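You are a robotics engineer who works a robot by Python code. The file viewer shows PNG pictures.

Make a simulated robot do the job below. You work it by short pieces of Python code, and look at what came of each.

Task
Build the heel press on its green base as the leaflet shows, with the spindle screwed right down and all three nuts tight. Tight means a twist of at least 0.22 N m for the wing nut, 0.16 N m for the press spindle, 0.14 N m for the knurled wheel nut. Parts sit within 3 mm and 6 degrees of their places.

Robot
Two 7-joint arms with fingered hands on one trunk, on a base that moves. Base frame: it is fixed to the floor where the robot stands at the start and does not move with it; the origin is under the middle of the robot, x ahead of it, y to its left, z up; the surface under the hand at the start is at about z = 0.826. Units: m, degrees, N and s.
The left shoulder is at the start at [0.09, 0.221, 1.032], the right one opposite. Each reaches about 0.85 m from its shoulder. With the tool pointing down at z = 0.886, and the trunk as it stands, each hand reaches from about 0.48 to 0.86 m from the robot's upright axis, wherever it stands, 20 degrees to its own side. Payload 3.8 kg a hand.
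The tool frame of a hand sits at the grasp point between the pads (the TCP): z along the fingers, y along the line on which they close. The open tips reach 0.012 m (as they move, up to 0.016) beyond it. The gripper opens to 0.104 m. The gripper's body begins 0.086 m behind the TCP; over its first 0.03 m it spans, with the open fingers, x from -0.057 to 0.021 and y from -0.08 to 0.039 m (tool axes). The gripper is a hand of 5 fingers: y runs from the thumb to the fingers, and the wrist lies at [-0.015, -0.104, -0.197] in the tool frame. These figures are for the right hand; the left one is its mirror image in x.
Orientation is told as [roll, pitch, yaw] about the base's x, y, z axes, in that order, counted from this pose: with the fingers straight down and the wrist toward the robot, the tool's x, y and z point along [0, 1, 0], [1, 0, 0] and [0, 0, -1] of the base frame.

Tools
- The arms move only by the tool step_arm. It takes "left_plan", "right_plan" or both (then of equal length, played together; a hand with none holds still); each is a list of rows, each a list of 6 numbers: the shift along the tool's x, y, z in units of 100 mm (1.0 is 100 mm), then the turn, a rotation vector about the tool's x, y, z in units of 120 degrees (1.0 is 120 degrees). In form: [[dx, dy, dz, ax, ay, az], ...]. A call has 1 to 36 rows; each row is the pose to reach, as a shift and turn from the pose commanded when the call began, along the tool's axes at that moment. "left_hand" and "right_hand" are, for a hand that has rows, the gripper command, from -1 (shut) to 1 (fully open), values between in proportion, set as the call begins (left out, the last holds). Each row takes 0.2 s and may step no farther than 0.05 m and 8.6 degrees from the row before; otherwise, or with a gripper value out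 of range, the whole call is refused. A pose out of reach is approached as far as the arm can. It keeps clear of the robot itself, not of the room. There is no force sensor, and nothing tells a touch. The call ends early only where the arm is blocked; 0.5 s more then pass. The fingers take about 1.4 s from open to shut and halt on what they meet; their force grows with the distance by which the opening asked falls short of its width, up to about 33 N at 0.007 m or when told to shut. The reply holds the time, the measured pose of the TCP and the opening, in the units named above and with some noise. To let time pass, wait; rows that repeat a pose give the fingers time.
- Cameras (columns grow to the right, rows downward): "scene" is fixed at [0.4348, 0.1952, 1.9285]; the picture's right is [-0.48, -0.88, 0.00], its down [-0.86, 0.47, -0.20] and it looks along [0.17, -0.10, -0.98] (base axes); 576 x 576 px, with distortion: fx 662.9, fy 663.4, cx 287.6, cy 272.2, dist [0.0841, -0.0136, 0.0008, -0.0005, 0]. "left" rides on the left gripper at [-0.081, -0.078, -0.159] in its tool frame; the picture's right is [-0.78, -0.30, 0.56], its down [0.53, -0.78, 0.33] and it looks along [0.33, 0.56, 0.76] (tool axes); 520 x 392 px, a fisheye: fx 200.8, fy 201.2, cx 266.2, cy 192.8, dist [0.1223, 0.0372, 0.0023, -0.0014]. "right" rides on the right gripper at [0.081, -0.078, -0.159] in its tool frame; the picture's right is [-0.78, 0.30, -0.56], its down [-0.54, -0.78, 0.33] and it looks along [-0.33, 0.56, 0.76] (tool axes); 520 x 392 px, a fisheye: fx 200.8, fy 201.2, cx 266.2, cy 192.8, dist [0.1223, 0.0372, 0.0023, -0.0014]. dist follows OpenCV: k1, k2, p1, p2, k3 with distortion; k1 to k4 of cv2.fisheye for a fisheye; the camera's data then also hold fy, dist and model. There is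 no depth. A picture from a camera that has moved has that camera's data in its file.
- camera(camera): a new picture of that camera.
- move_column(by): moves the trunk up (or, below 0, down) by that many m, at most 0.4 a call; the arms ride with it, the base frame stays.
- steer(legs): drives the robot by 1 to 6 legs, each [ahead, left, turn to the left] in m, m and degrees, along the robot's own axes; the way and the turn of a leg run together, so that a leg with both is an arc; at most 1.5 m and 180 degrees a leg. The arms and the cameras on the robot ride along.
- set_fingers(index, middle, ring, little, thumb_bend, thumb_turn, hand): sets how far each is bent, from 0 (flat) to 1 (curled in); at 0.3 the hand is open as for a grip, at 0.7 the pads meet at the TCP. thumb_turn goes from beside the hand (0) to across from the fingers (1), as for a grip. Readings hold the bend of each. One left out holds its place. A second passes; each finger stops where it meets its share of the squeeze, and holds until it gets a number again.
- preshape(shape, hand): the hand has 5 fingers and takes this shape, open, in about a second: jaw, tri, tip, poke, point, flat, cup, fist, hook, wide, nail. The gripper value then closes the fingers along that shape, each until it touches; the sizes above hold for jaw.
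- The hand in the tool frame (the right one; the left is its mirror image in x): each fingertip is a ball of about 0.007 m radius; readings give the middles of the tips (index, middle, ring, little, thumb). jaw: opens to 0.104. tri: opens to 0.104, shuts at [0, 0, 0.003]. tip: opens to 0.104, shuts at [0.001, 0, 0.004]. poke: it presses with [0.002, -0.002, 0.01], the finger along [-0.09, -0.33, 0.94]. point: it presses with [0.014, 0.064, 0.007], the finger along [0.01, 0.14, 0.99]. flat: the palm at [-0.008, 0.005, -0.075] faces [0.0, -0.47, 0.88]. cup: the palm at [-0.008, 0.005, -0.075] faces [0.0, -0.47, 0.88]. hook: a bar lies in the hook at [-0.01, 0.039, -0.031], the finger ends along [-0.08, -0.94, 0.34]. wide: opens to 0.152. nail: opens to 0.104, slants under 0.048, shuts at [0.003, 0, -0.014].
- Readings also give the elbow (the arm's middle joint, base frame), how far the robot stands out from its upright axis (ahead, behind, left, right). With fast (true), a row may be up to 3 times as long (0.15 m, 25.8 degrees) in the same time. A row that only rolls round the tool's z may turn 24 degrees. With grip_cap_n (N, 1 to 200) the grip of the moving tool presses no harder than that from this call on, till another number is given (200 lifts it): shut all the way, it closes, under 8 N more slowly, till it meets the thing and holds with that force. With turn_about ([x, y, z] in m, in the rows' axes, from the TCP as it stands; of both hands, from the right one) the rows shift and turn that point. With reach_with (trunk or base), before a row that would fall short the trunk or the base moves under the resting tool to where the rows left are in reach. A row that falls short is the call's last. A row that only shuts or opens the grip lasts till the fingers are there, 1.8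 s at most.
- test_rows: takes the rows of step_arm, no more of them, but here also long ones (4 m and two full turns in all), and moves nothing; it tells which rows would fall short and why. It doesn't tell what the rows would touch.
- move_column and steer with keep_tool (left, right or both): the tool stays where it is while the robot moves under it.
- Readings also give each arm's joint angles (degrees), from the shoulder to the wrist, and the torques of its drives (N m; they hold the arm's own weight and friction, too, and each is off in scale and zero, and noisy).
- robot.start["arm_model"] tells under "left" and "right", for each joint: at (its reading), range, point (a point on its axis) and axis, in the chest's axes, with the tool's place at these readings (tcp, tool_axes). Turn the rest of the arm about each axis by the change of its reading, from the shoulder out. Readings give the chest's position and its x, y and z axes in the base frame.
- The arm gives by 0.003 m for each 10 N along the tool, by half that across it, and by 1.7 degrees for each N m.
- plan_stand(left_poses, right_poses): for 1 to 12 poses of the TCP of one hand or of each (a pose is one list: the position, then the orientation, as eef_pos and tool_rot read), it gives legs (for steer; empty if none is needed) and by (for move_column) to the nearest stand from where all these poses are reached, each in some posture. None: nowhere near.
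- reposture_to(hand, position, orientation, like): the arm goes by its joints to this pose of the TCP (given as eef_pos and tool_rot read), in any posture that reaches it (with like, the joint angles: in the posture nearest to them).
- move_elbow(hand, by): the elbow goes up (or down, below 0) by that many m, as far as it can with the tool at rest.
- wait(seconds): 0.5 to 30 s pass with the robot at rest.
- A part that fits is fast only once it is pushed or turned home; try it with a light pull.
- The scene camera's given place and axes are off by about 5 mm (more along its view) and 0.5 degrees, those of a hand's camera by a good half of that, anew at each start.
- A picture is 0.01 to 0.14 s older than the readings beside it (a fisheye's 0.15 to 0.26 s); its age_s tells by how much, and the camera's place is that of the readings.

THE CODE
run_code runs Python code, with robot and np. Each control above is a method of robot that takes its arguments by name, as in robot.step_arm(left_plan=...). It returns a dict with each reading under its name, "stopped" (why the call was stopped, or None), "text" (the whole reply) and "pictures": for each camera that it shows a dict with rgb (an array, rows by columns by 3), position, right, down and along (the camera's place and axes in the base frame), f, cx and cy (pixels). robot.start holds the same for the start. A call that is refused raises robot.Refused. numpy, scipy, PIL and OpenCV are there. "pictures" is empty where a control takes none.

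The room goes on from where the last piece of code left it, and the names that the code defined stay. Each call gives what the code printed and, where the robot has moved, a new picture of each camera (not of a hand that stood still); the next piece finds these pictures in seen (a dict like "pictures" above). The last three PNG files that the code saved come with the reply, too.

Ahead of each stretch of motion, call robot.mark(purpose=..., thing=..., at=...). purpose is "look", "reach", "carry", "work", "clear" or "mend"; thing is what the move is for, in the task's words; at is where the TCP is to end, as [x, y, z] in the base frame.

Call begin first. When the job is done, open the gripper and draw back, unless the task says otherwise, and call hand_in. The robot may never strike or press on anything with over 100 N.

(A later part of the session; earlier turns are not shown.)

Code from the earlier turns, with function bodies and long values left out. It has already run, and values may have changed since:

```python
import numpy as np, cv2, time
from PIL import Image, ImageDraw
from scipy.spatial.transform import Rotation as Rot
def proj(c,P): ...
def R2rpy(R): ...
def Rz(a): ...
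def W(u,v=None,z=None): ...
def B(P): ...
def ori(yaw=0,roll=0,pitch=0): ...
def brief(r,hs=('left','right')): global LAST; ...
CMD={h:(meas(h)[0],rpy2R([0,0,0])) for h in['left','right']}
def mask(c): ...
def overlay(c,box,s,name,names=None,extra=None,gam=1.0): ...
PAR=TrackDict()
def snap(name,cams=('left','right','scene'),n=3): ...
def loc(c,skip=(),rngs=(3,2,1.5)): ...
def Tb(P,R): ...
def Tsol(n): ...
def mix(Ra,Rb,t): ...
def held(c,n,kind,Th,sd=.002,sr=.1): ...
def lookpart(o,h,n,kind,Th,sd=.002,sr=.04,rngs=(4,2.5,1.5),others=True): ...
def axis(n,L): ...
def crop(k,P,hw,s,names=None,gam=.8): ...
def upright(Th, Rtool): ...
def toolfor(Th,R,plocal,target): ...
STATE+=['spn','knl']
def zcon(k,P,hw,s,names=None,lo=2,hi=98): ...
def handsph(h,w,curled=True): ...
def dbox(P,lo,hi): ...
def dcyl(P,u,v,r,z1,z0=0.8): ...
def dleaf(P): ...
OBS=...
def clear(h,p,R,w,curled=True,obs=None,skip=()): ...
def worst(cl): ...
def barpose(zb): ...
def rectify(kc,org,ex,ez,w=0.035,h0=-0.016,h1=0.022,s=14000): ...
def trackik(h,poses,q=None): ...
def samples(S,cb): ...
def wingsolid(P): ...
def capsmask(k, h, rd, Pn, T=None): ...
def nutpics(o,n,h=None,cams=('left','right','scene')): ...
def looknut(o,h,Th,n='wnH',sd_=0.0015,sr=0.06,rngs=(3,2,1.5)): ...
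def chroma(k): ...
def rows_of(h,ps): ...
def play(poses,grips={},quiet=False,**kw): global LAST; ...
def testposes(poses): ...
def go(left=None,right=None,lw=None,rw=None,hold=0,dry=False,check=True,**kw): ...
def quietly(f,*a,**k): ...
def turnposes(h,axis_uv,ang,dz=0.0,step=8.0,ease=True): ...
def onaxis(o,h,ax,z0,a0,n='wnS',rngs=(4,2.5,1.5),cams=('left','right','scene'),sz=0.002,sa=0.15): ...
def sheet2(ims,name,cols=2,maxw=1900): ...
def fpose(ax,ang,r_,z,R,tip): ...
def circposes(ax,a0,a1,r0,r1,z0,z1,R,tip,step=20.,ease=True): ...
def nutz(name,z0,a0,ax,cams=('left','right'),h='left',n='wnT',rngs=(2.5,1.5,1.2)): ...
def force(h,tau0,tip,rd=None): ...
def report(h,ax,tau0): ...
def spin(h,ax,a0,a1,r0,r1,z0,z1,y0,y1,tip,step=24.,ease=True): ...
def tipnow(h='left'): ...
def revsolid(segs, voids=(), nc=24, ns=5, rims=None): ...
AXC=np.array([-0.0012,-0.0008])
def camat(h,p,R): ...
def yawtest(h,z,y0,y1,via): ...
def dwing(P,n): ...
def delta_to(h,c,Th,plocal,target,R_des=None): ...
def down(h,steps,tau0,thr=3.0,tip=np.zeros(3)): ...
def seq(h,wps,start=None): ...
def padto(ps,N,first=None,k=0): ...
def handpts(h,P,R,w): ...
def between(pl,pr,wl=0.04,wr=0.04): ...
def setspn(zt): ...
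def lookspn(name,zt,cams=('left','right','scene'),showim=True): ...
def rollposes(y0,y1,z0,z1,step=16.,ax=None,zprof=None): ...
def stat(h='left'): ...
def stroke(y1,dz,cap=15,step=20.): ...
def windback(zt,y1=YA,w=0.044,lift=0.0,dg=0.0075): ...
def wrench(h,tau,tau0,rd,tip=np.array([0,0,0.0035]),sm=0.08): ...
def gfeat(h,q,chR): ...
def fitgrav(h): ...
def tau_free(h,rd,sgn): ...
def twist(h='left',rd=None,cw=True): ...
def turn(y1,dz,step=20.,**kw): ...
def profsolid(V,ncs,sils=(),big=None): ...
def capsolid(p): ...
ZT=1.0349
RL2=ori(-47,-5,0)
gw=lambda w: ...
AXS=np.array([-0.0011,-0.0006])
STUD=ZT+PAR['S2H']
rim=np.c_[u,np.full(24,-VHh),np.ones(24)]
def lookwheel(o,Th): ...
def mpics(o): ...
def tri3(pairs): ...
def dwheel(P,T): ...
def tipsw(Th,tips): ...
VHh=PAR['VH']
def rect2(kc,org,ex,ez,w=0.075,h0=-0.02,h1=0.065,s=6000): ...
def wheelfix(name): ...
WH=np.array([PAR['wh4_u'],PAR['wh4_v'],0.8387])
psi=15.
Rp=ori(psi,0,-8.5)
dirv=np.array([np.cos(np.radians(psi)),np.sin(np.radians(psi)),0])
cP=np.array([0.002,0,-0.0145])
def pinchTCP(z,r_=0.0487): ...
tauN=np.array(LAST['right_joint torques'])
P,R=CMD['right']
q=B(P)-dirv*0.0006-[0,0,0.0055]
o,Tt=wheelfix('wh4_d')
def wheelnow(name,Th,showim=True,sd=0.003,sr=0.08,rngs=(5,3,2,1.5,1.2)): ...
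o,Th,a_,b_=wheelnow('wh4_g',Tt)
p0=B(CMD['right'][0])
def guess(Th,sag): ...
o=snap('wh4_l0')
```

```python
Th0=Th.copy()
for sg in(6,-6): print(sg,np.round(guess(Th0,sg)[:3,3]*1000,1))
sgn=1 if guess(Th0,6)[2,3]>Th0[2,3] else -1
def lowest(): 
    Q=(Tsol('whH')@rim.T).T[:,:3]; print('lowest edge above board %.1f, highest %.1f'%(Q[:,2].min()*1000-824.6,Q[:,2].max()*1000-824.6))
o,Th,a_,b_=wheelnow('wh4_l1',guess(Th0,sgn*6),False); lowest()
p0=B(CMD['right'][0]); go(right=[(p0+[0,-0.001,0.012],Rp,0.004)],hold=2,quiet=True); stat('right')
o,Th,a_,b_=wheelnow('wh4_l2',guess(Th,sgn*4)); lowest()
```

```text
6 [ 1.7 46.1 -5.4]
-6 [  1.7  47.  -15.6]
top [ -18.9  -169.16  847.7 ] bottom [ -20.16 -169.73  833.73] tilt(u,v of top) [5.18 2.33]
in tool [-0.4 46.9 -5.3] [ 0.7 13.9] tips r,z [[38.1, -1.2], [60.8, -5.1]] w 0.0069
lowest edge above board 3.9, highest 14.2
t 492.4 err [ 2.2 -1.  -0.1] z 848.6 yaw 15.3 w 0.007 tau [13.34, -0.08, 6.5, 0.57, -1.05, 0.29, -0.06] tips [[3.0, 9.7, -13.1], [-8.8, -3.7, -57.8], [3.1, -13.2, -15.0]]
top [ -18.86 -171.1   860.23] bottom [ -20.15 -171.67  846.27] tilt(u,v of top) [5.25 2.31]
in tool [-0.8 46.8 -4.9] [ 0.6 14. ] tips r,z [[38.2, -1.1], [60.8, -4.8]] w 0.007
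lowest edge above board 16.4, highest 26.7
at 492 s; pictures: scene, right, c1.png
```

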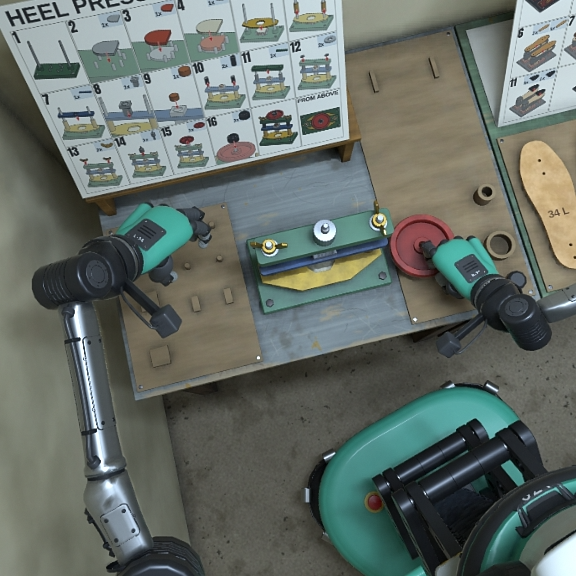

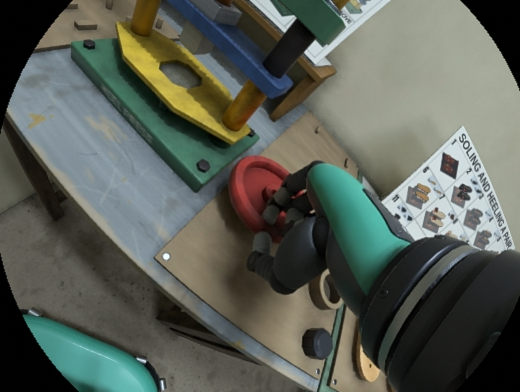

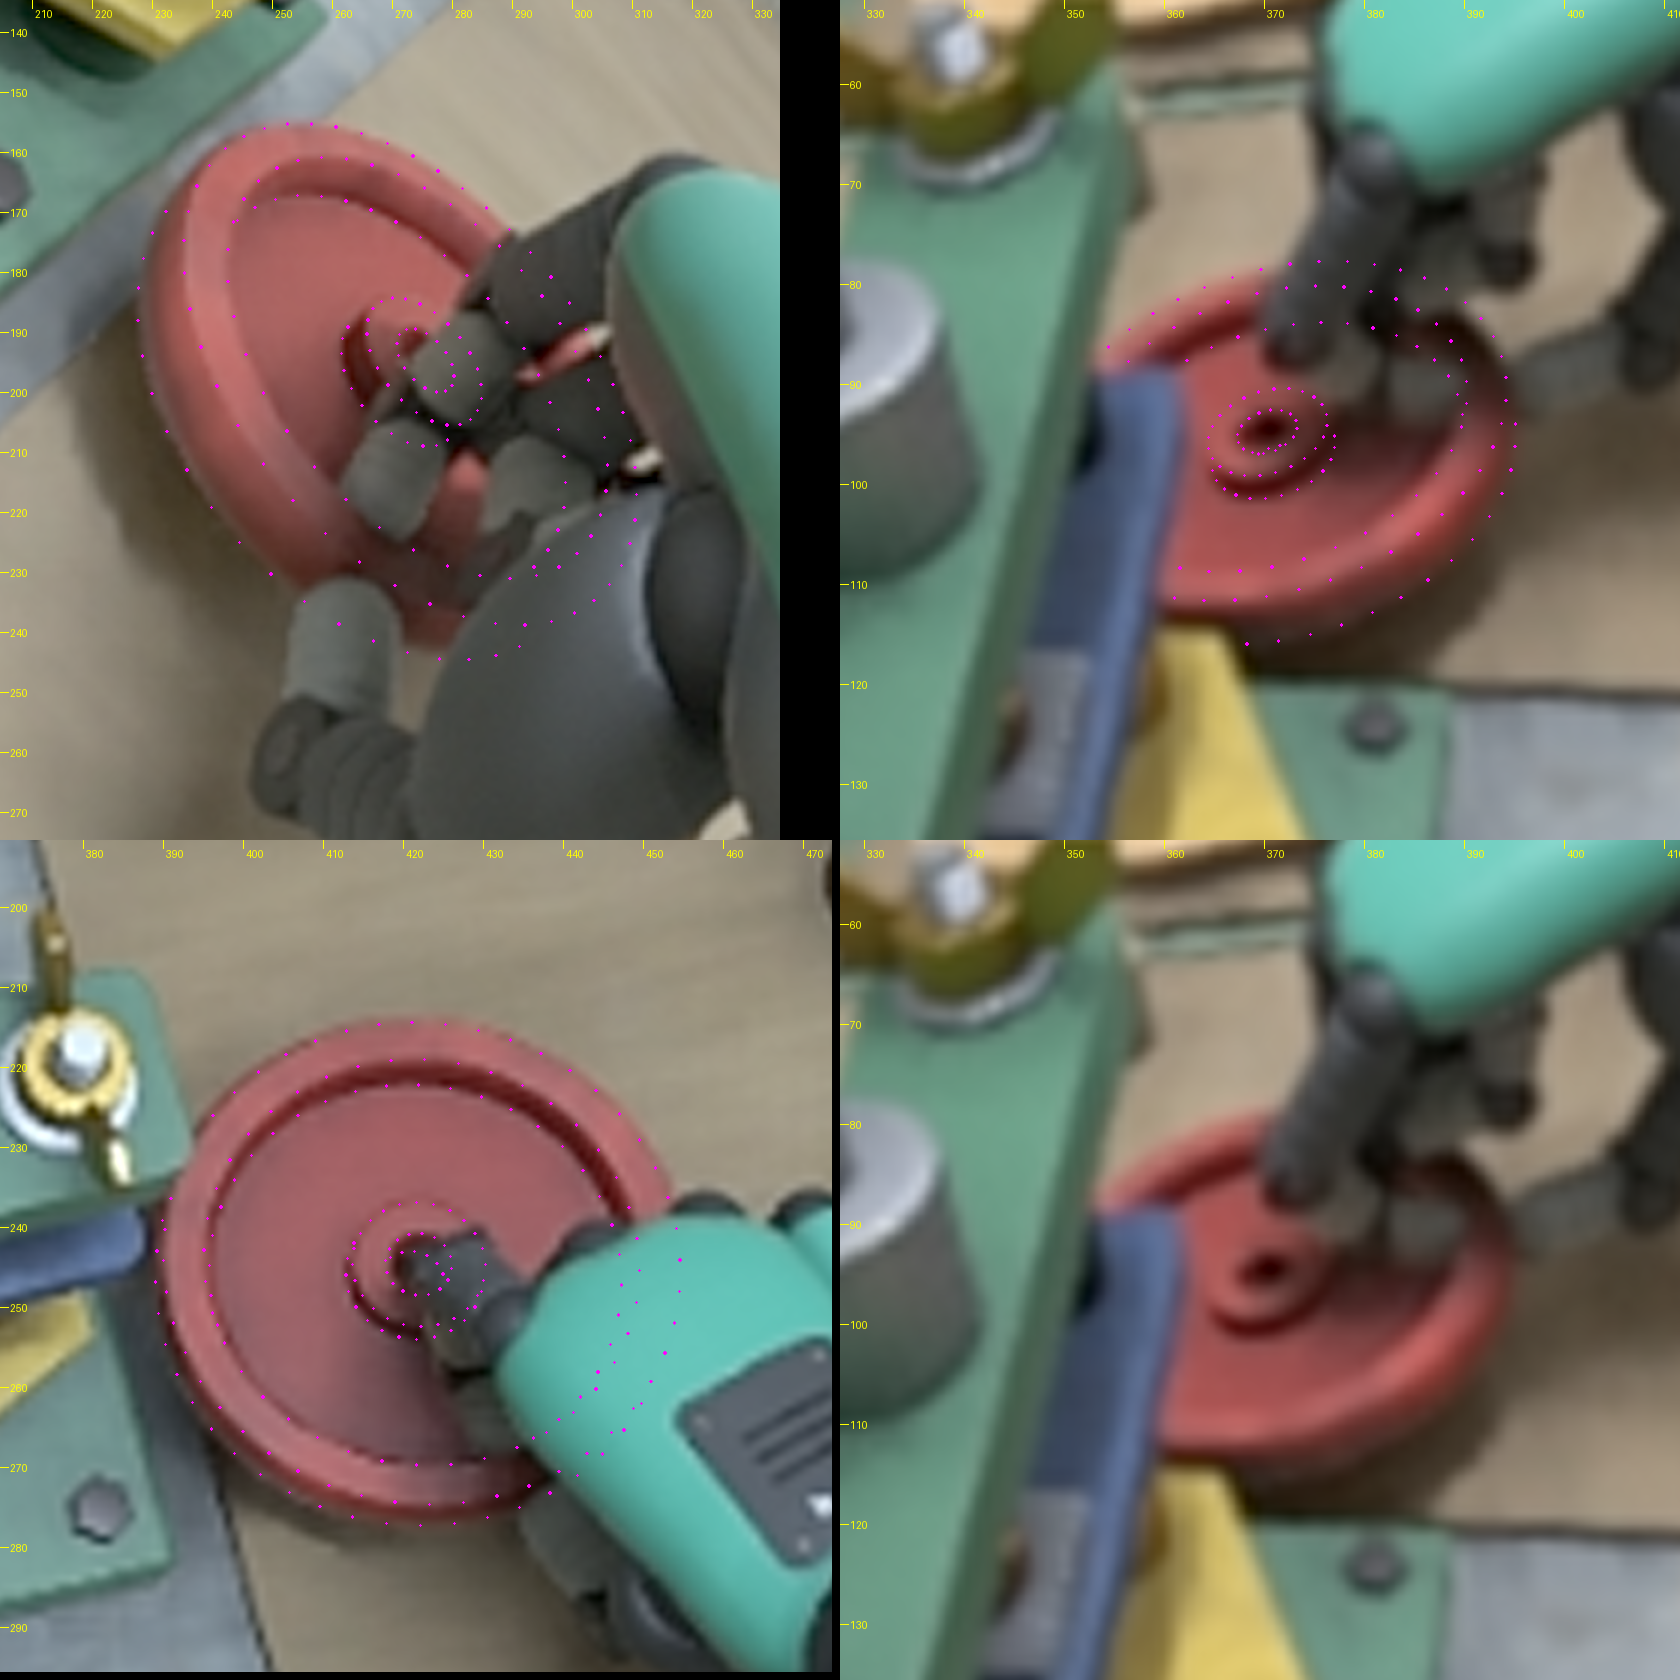

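```python
im0=o['right']['rgb'].astype(float); ThA=Th.copy()
r=robot.wait(seconds=5.0); brief(r,['right']); stat('right')
o,Th,a_,b_=wheelnow('wh4_l3',Th,False,rngs=(3,2,1.5,1.2)); lowest()
def diffim(o,im0,name='c2.png'):
    d=np.abs(o['right']['rgb'].astype(float)-im0).mean(2)[135:285,205:345]
    Image.fromarray(np.clip(d*10,0,255).astype(np.uint8)).resize((700,750)).save(name)
diffim(o,im0)
```

```text
t 497.4 stopped None
right [-0.0622 -0.1822  0.8483] [-0.2  -8.5  15.35] w 0.007 q [ 104.   48. -120.  134. -153.   74.  -76.] el [-0.15 -0.53  1.15]
t 497.4 err [ 2.2 -0.9 -0.4] z 848.3 yaw 15.3 w 0.007 tau [13.88, 0.42, 6.63, 0.74, -1.06, 0.29, -0.07] tips [[3.2, 10.5, -13.6], [-8.8, -3.7, -57.8], [3.1, -13.2, -15.0]]
top [ -19.39 -171.75  861.33] bottom [ -20.35 -172.21  847.34] tilt(u,v of top) [3.89 1.9 ]
in tool [-1.5 46.5 -6.5] [ 0.6 12.6] tips r,z [[37.0, -0.9], [60.3, -4.8]] w 0.007
lowest edge above board 18.7, highest 26.6
at 497 s; pictures: scene, c2.png
```

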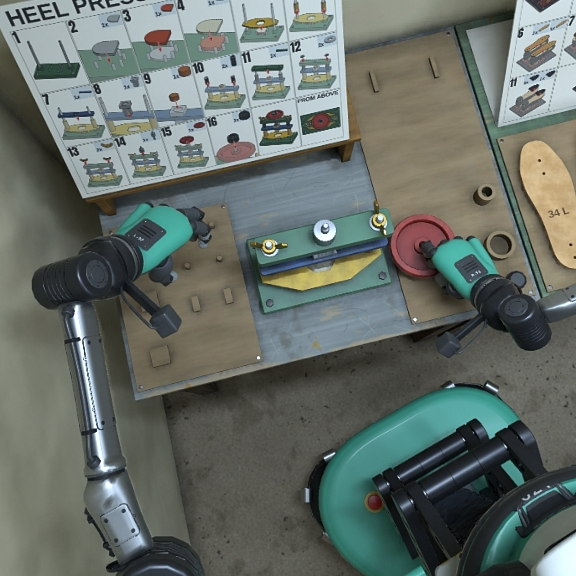

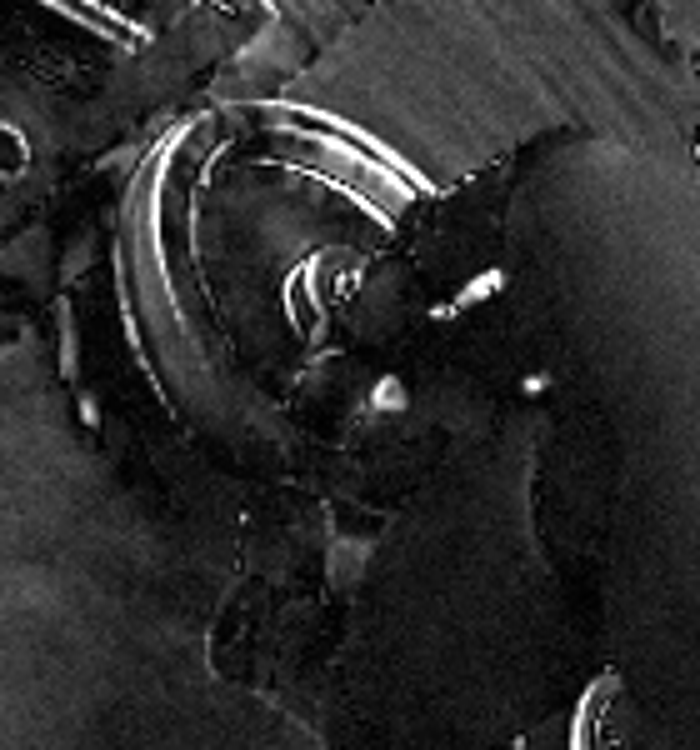

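```python
robot.mark(purpose="carry", thing="red wheel", at=list(W(np.r_[AXS[0]-0.047,AXS[1]-0.012,1.036])))
Ri=upright(Th,Rp); ph=toolfor(Th,Ri,[0,0,-VHh],np.r_[AXS,STUD+0.006]); print(ph,R2rpy(Ri))
p0=B(CMD['right'][0]); pm=toolfor(Th,Ri,[0,0,-VHh],(-0.012,-0.17,1.072))
R1=[(p0+[0,-0.003,0.012],Rp,0.008,0.005),(p0+[0.002,-0.012,0.06],mix(Rp,Ri,0.4),0.016,0.02),(pm+[0,-0.012,-0.03],Ri,0.022,0.015),(pm,Ri,0.012)]
def chk(ps):
    out=[]
    for P,R in ps:
        Q=(Tb(P,R)@Th@np.vstack([rim,[0,0,-VHh,1]]).T).T[:,:3]; out.append(min((round(float(f(Q).min())*1000,1),k) for k,f in OBS.items() if k not in('whl','board','cap')))
    print(out)
ps=go(right=R1,dry=True); chk(ps['right'])
go(right=R1,hold=2,quiet=True); stat('right')
o,Th,a_,b_=wheelnow('wh4_m',Th,rngs=(3,2,1.5,1.2))
```

```text
[-0.044  -0.0104  1.061 ] [  0.6102 -12.6874  -0.5623]
14 rows; every row is in reach
[(17.1, 'base'), (22.3, 'yel'), (27.5, 'yel'), (38.6, 'yel'), (33.8, 'blue'), (30.2, 'blue'), (33.4, 'blue'), (31.2, 'green'), (29.5, 'green'), (32.2, 'green'), (44.0, 'wnR'), (45.3, 'wnR'), (47.8, 'wnR'), (52.2, 'wnR')]
t 501.0 err [ 1.3 -0.4 -0.7] z 1068.8 yaw 15.2 w 0.0069 tau [12.51, -1.44, 6.65, -3.15, -1.22, -0.03, -0.04] tips [[4.1, 9.5, -13.5], [-8.8, -3.7, -57.8], [3.1, -13.2, -15.0]]
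top [ -11.75 -170.31 1087.23] bottom [ -11.55 -170.76 1073.21] tilt(u,v of top) [-0.81  1.82]
in tool [-0.9 45.1 -8.3] [ 2.2 12. ] tips r,z [[36.3, -2.2], [58.6, -5.5]] w 0.0069
at 501 s; pictures: scene, right, c1.png
```

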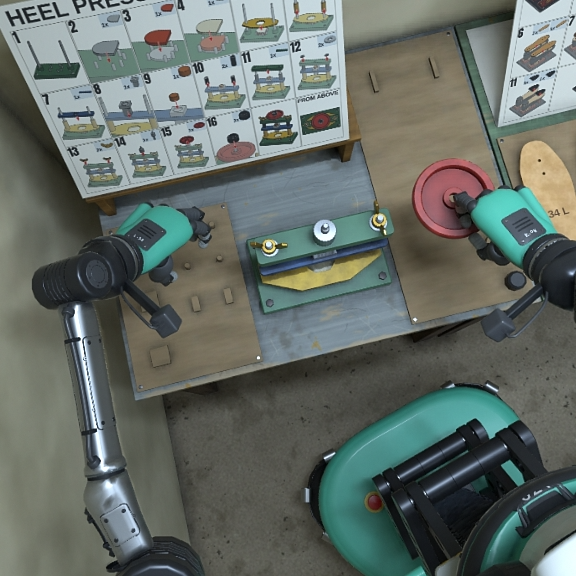

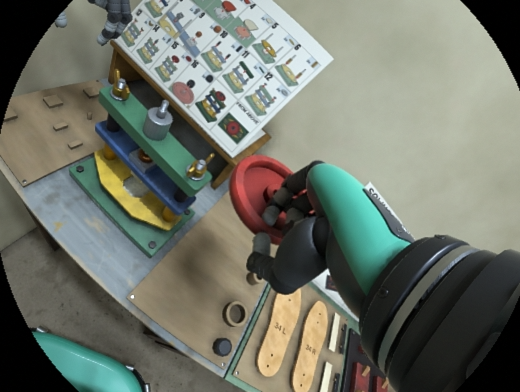

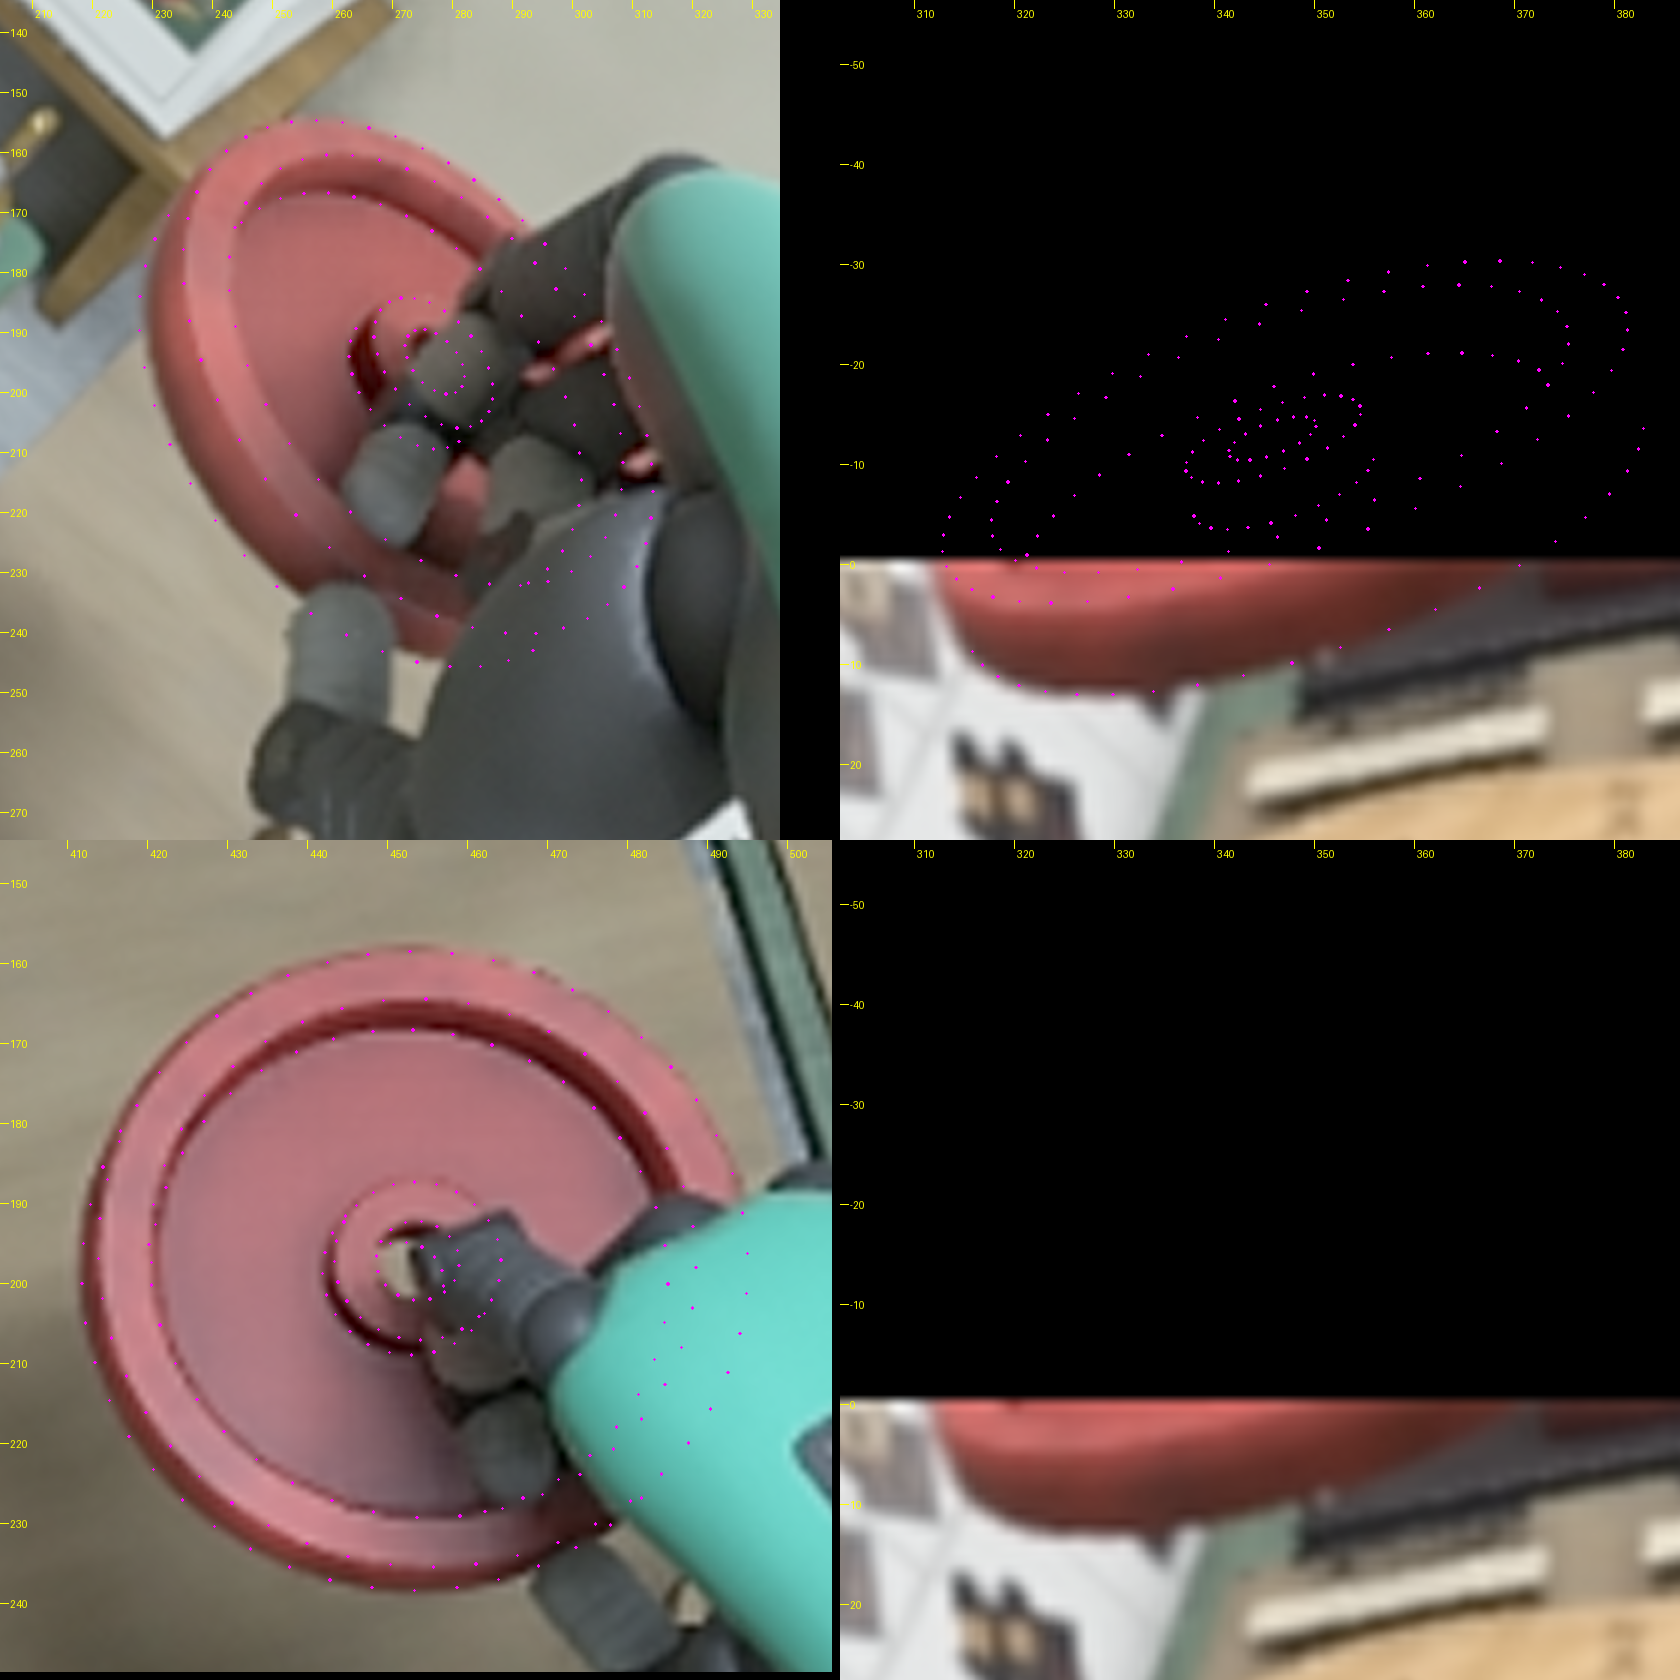

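```python
pn,Ri=delta_to('right',o['right'],Th,[0,0,-VHh],np.r_[AXS,STUD+0.005]); p0=B(CMD['right'][0]); R0=CMD['right'][1]
R1=[(p0+(pn-p0)*[0.08,0.08,0]+[0,0,0.002],mix(R0,Ri,0.1),0.009,0.004),(pn+(p0-pn)*[0.12,0.12,0]+[0,0,0.010],Ri,0.022,0.008),(pn,Ri,0.008)]
ps=go(right=R1,dry=True); chk(ps['right']); print(min(between(CMD['left'],b,0.046,0.03) for b in ps['right']))
go(right=R1,hold=2,quiet=True); stat('right'); tauW=np.array(LAST['right_joint torques'])
o,Th,a_,b_=wheelnow('wh4_t',Th,False,rngs=(3,2,1.5,1.2))
sheet2([overlay(o['right'],(205,135,335,275),6,None,['whH','spP'],gam=0.6),crop(o['left'],a_,56,8,names=['whH','spP']),crop(o['scene'],a_,52,8,names=['whH']),crop(o['scene'],a_,20,21,names=[])],'c1.png')
```

```text
11 rows; every row is in reach
[(48.7, 'wnR'), (44.8, 'wnR'), (43.0, 'wnR'), (43.7, 'wnR'), (31.6, 'spn'), (16.9, 'spn'), (16.9, 'spn'), (21.5, 'spn'), (14.3, 'spn'), (8.4, 'spn'), (4.9, 'spn')]
(140, 'cam', 'cam')
t 503.8 err [ 0.4 -0.5 -0.4] z 1058.7 yaw 14.6 w 0.0069 tau [16.16, 2.78, 7.5, -3.02, -1.23, 0.0, -0.07] tips [[4.1, 9.5, -13.5], [-8.8, -3.7, -57.8], [2.7, -13.2, -14.8]]
top [  -1.32   -0.39 1074.2 ] bottom [  -1.08   -0.33 1060.17] tilt(u,v of top) [-0.99 -0.24]
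in tool [-1.6 45.9 -6.3] [ 2.3 11.5] tips r,z [[37.5, -0.0], [59.8, -3.4]] w 0.0069
at 504 s; pictures: scene, right, c1.png
```

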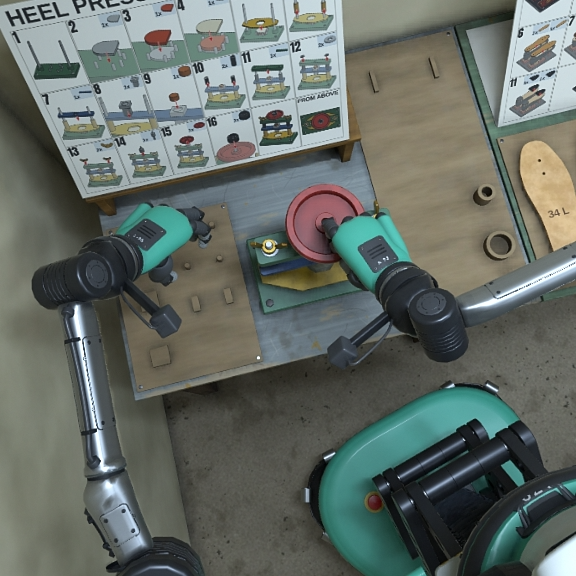

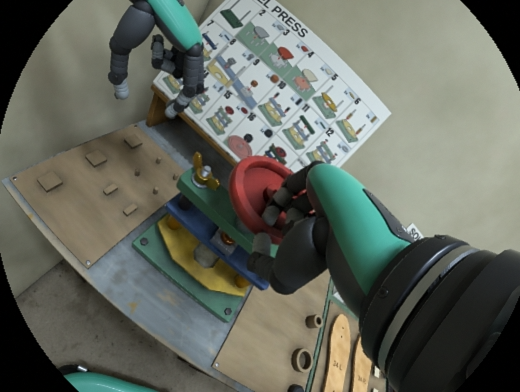

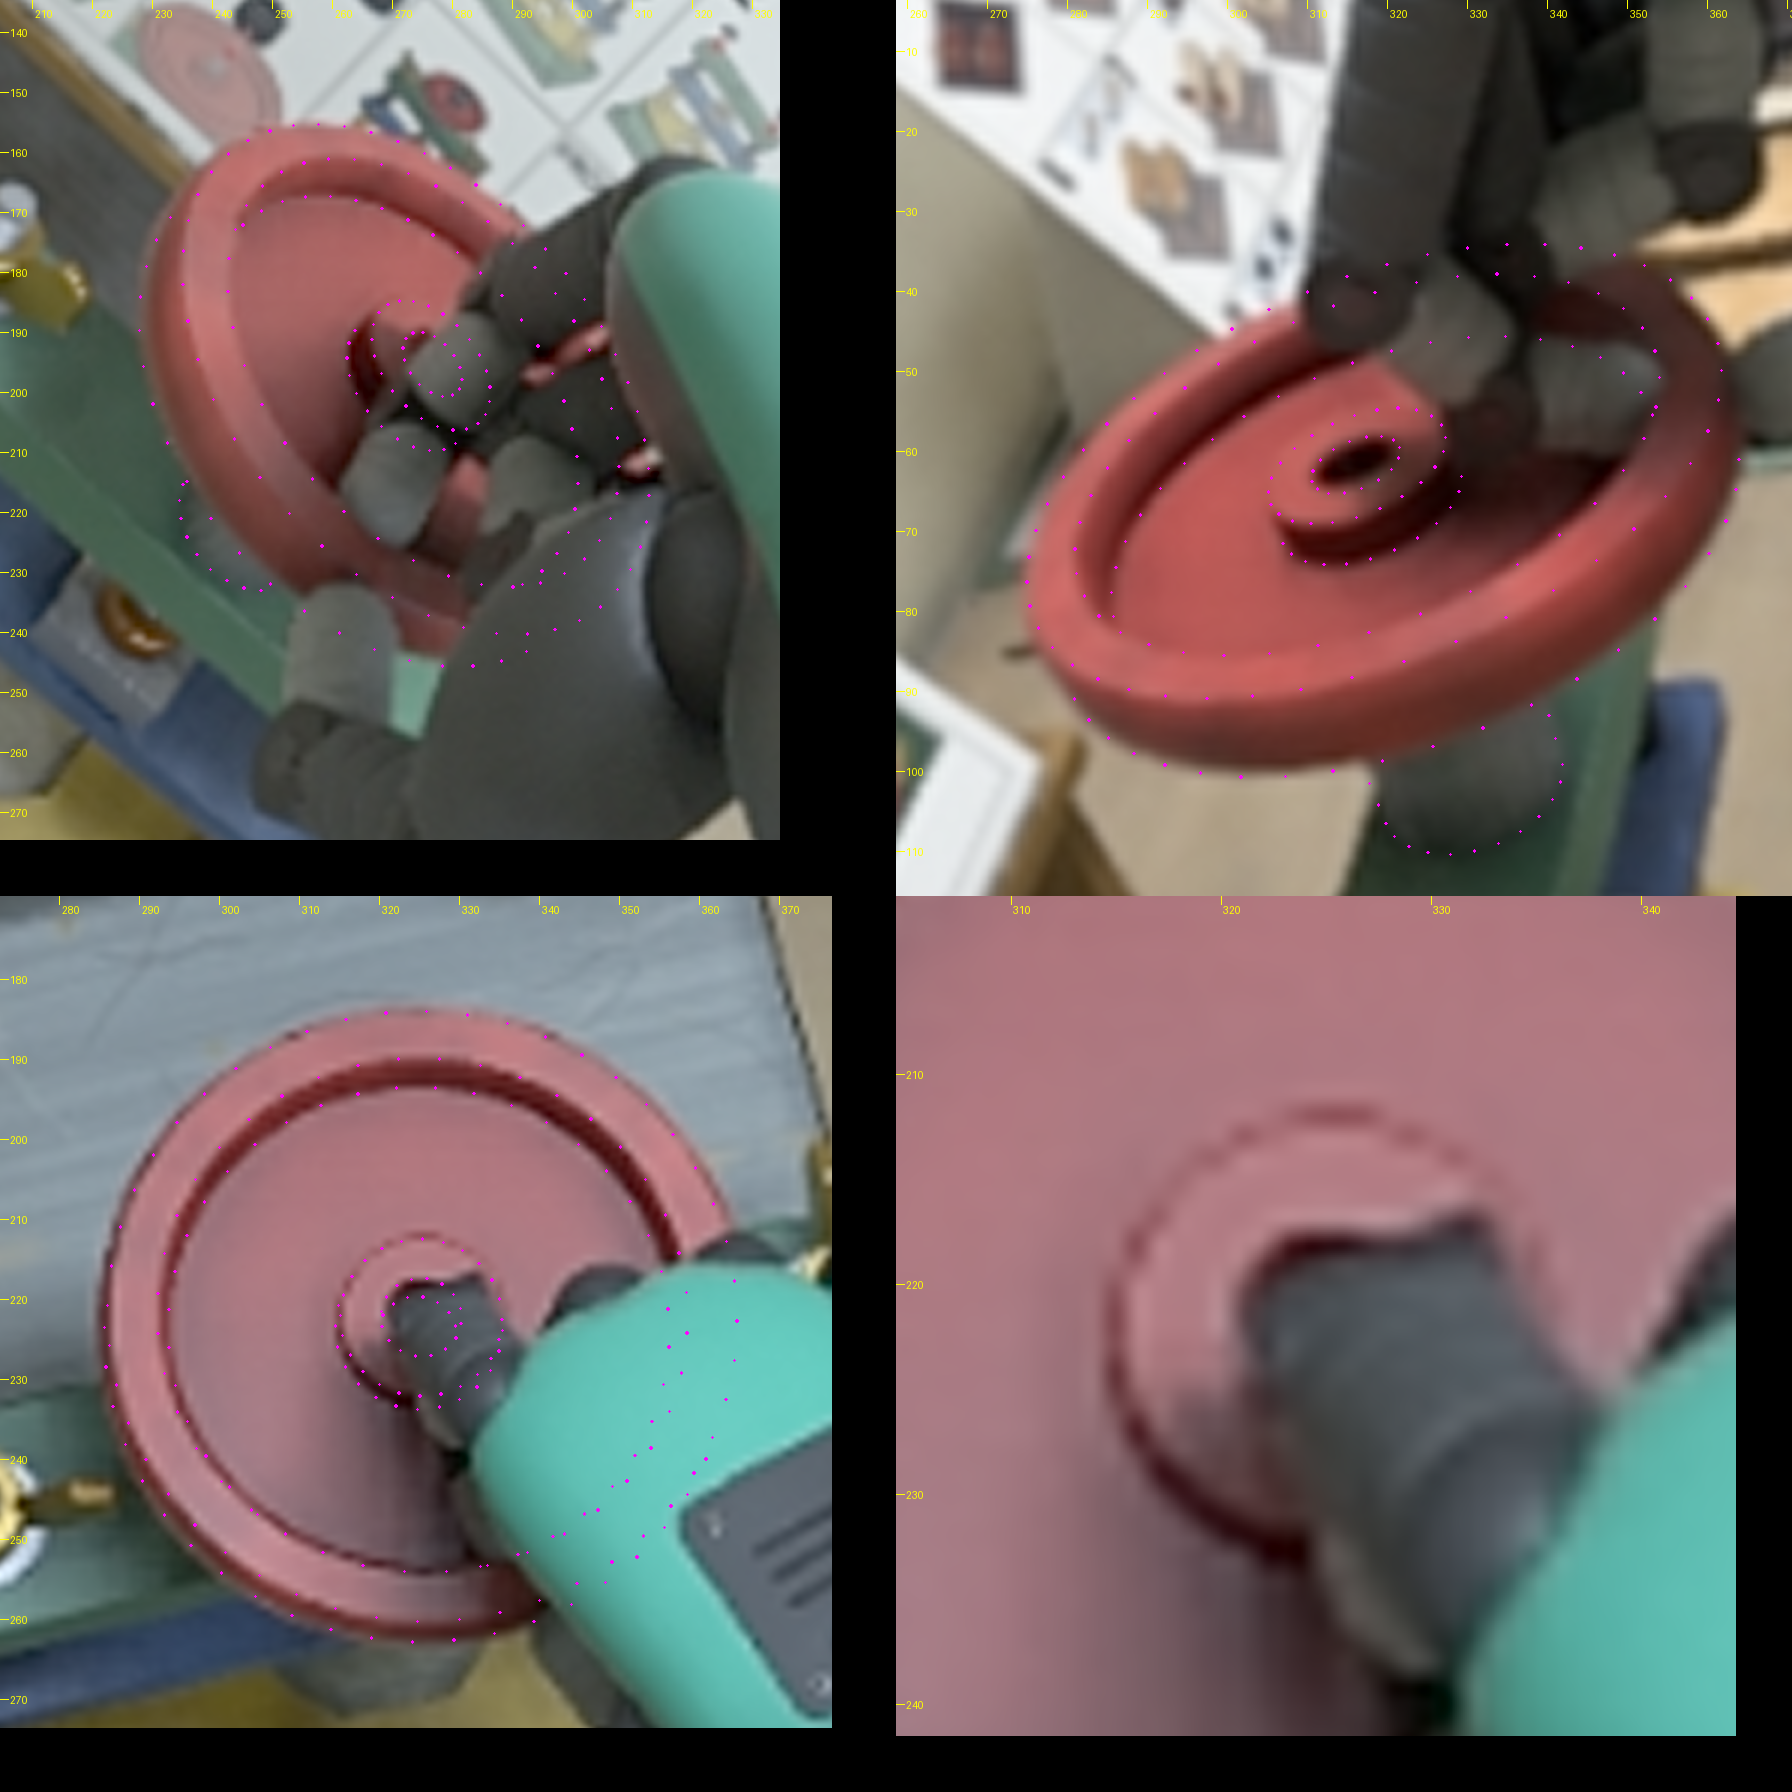

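```python
down('right',[0.012,0.006,0.005],tauW,thr=3.5,tip=cP)
o,Th,a_,b_=wheelnow('wh4_in',Th,False,rngs=(3,2,1.5,1.2))
sheet2([overlay(o['right'],(205,135,335,275),6,None,['whH','spP'],gam=0.6),crop(o['left'],a_,56,8,names=['whH','spP'])],'c1.png')
```

```text
cmd z 1047.1 err [ 1.6  0.6 -1.7] F [0.3 0.3 0.1] dtau [ 0.16 -0.26  0.07 -0.33 -0.03  0.02  0.03] tips z [-13.5 -57.8 -14.8]
cmd z 1041.1 err [ 1.   1.5 -1. ] F [ 0.6  0.9 -1.2] dtau [-0.39 -1.09 -0.35 -0.35  0.07  0.02  0.05] tips z [-13.5 -57.8 -14.8]
cmd z 1036.1 err [ 0.2 -0.3 -1.6] F [-0.1 -0.1 -0.1] dtau [-0.24 -0.08 -0.03  0.11  0.    0.03  0.  ] tips z [-13.5 -57.8 -14.8]
top [  -1.8    -0.36 1053.16] bottom [  -1.3    -0.44 1039.13] tilt(u,v of top) [-2.04  0.32]
in tool [-1.4 45.4 -8.4] [ 3.1 10.5] tips r,z [[36.7, -1.2], [59.0, -4.2]] w 0.0071
at 506 s; pictures: scene, right, c1.png
```

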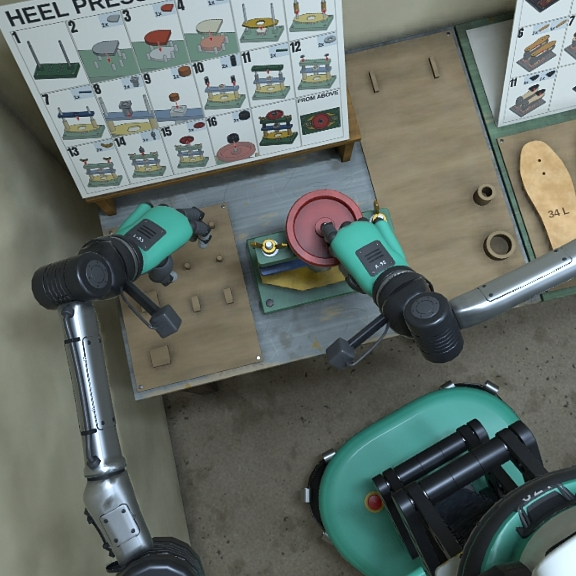

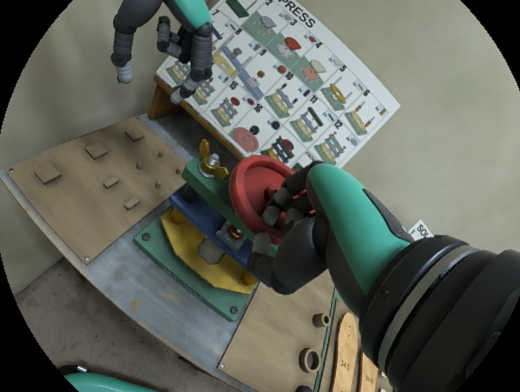

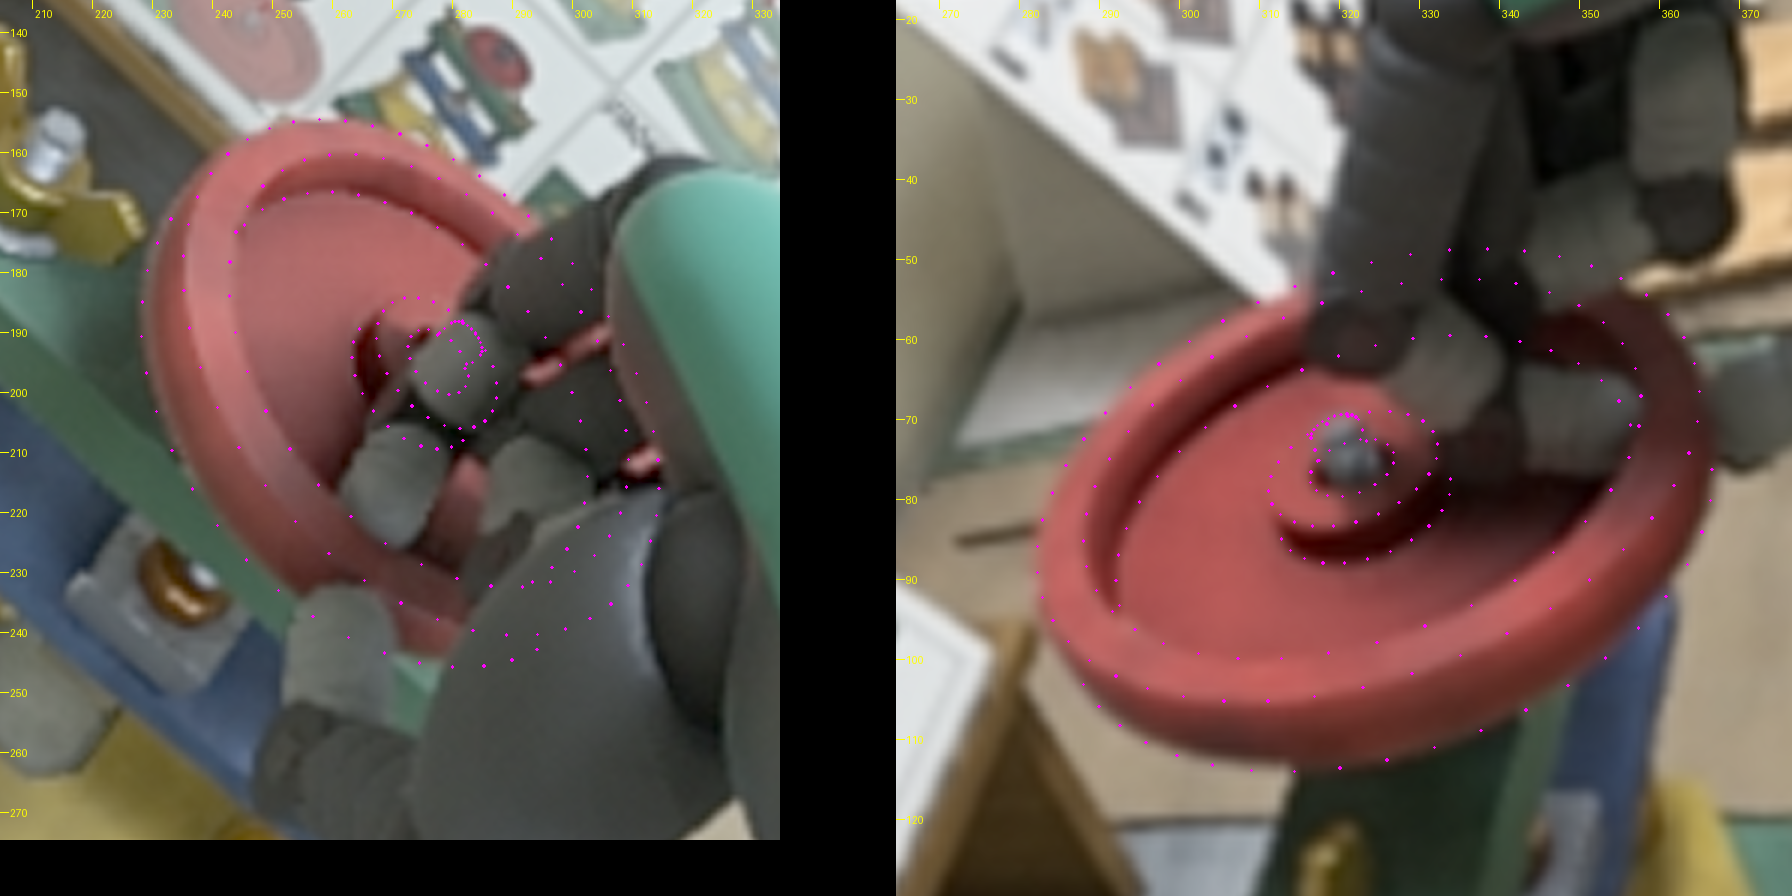

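```python
WZT=ZT+VHh
TwP=np.eye(4); TwP[:3,3]=np.r_[AXS,WZT]
def dwheelP(P):
    Q=P-TwP[:3,3]; rho=np.hypot(Q[:,0],Q[:,1])
    d1=np.hypot(np.maximum(np.abs(rho-0.0475)-0.005,0),np.maximum(np.abs(Q[:,2]+0.007)-0.007,0))
    return np.minimum(np.minimum(d1,dcyl(Q,0,0,0.052,-0.0095,-0.014)),dcyl(Q,0,0,0.014,-0.0026,-0.014))
OBS['whl']=dwheelP
KN=np.array([PAR['kn3_u'],PAR['kn3_v'],0.8445]); print(KN)
for p,e in [((0.06,-0.22,1.05),(55,0,0)),((0.04,-0.20,1.05),(55,5,0)),((0.03,-0.20,1.045),(50,5,0))]:
    R=ori(*e); k=camat('right',p,R)
    print(p,e,'cam',np.round(B(k['position']),3),'px',[proj(k,W(*q)).round() for q in[(0,0,1.05),(0,0,1.09)]],worst(clear('right',p,R,0.02)),min(between((W(np.r_[AXC,1.062]),ori(y,0,0)),(W(np.array(p)),R),0.044,0.02) for y in range(-120,121,10)),np.round(trackik('right',[(W(np.array(p)),R)])[0][0]))
for y in(-60,-45,-30,-15,0):
    R=ori(y,0,-0.7); p=np.r_[KN[:2],0.8385]
    tr=trackik('left',seq('left',[((-0.12,0.10,1.04),mix(RL2,R,0.5),0.05),((-0.12,-0.15,0.98),R,0.05),(p,R,0.05)]))
    q,e,a,el=tr[-1]; print(y,np.round(q),round(e*1000,1),np.round(el,2),sorted(clear('left',p,R,0.046,skip=('cap','board')).items(),key=lambda t:t[1][0])[:2],between((W(p),R),(W(np.array((0.04,-0.20,1.05))),ori(55,5,0))))
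```

```text
[-0.1091 -0.3091  0.8445]
(0.06, -0.22, 1.05) (55, 0, 0) cam [-0.051 -0.237  1.209] px [array([189.,  52.]), array([200.,  23.])] ('green', 108.7, 'fing') (77, 'cam', 'cam') [ 104.   58.  -81.  103.  -90.   66. -171.]
(0.04, -0.2, 1.05) (55, 5, 0) cam [-0.059 -0.226  1.215] px [array([202.,  75.]), array([211.,  48.])] ('green', 85.1, 'fing') (65, 'cam', 'body') [  92.   55.  -67.  102.  -90.   72. -171.]
(0.03, -0.2, 1.045) (50, 5, 0) cam [-0.071 -0.217  1.21 ] px [array([197.,  73.]), array([207.,  44.])] ('green', 81.4, 'fing') (63, 'cam', 'cam') [ 107.   59.  -86.  107.  -87.   63. -163.]
-60 [ 70.   5. -83.  96.  54. -60.  14.] 0.0 [-0.28  0.09  1.01] [('ram', (20.6, 'fing')), ('tube', (82.2, 'curl'))] (111, 'wrist', 'thumb')
-45 [ 70.   4. -86.  99.  42. -65.  36.] 0.0 [-0.27  0.09  1.01] [('ram', (11.3, 'fing')), ('tube', (85.9, 'curl'))] (121, 'body', 'thumb')
-30 [ 73.   2. -89. 100.  34. -72.  56.] 0.0 [-0.27  0.08  1.02] [('ram', (2.3, 'fing')), ('tube', (89.0, 'fing'))] (126, 'body', 'thumb')
-15 [ 76.  -3. -93.  99.  32. -80.  74.] 0.0 [-0.26  0.06  1.04] [('ram', (-4.2, 'fing')), ('tube', (84.5, 'fing'))] (129, 'body', 'thumb')
0 [ 80.  -8. -96.  95.  34. -88.  90.] 0.0 [-0.25  0.03  1.05] [('ram', (-5.4, 'fing')), ('tube', (84.4, 'fing'))] (133, 'body', 'thumb')
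at 506 s; pictures: none, as the robot has not moved
```

```python
PR3=np.array([0.04,-0.205,1.05]); RR3=ori(48,5,0)
down('right',[0.0035],tauW,thr=3.5,tip=cP)
p0,R0=B(CMD['right'][0]),CMD['right'][1]
psR=seq('right',[(p0+[-0.002,0,0.010],R0,0.006,0.003),(p0+[-0.003,-0.003,0.045],R0,0.018,0.012),((0.01,-0.15,1.085),mix(R0,RR3,0.75),0.04,0.04),(PR3,RR3,0.025)])
Rc=ori(-62,0,-0.7); PC=np.r_[KN[:2],0.8385]
psL=seq('left',[((-0.10,0.16,1.03),mix(RL2,Rc,0.4),0.04,0.06),((-0.125,-0.10,0.97),Rc,0.048,0.08),(PC+[0,0.004,0.075],Rc,0.045,0.03),(PC+[0,0,0.022],Rc,0.018)])
print(len(psR),len(psL),min(worst(clear('left',B(P),R,0.046,skip=('cap','board')))[1] for P,R in psL))
for k in(6,8,10,12):
    N=len(psL)+k; A=padto(psL,N,CMD['left'],k); Bq=padto(psR,N); print(k,N,min(between(a,b,0.046,0.02) for a,b in zip(A,Bq)))
k=8; N=len(psL)+k; A=padto(psL,N,CMD['left'],k); Bq=padto(psR,N)
print(testposes({'left':A,'right':Bq})[1][:200])
print([np.round(el,2) for q,e,a,el in trackik('left',psL)][::3])
```

```text
cmd z 1032.6 err [1.7 1.  0.2] F [-0.3 -0.2 -0.5] dtau [ 0.02 -0.74 -0.38  0.22  0.08  0.11  0.02] tips z [-13.5 -57.8 -14.8]
12 17 3.9
6 23 (62, 'body', 'thumb')
8 25 (62, 'body', 'thumb')
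10 27 (62, 'body', 'thumb')
12 29 (62, 'body', 'thumb')
every row is in reach
left fingertips at the last pose, as now bent (base frame): [[0.433, -0.267, 0.858], [0.451, -0.263, 0.858], [0.458, -0.223, 0.916], [0.468, -0.219, 0.923], [0.429, -0.205, 0.858
[array([-0.38,  0.28,  1.15]), array([-0.45,  0.31,  1.12]), array([-0.4 ,  0.29,  1.1 ]), array([-0.32,  0.23,  1.08]), array([-0.26,  0.13,  1.07]), array([-0.26,  0.1 ,  1.04])]
at 507 s; pictures: scene, right
```

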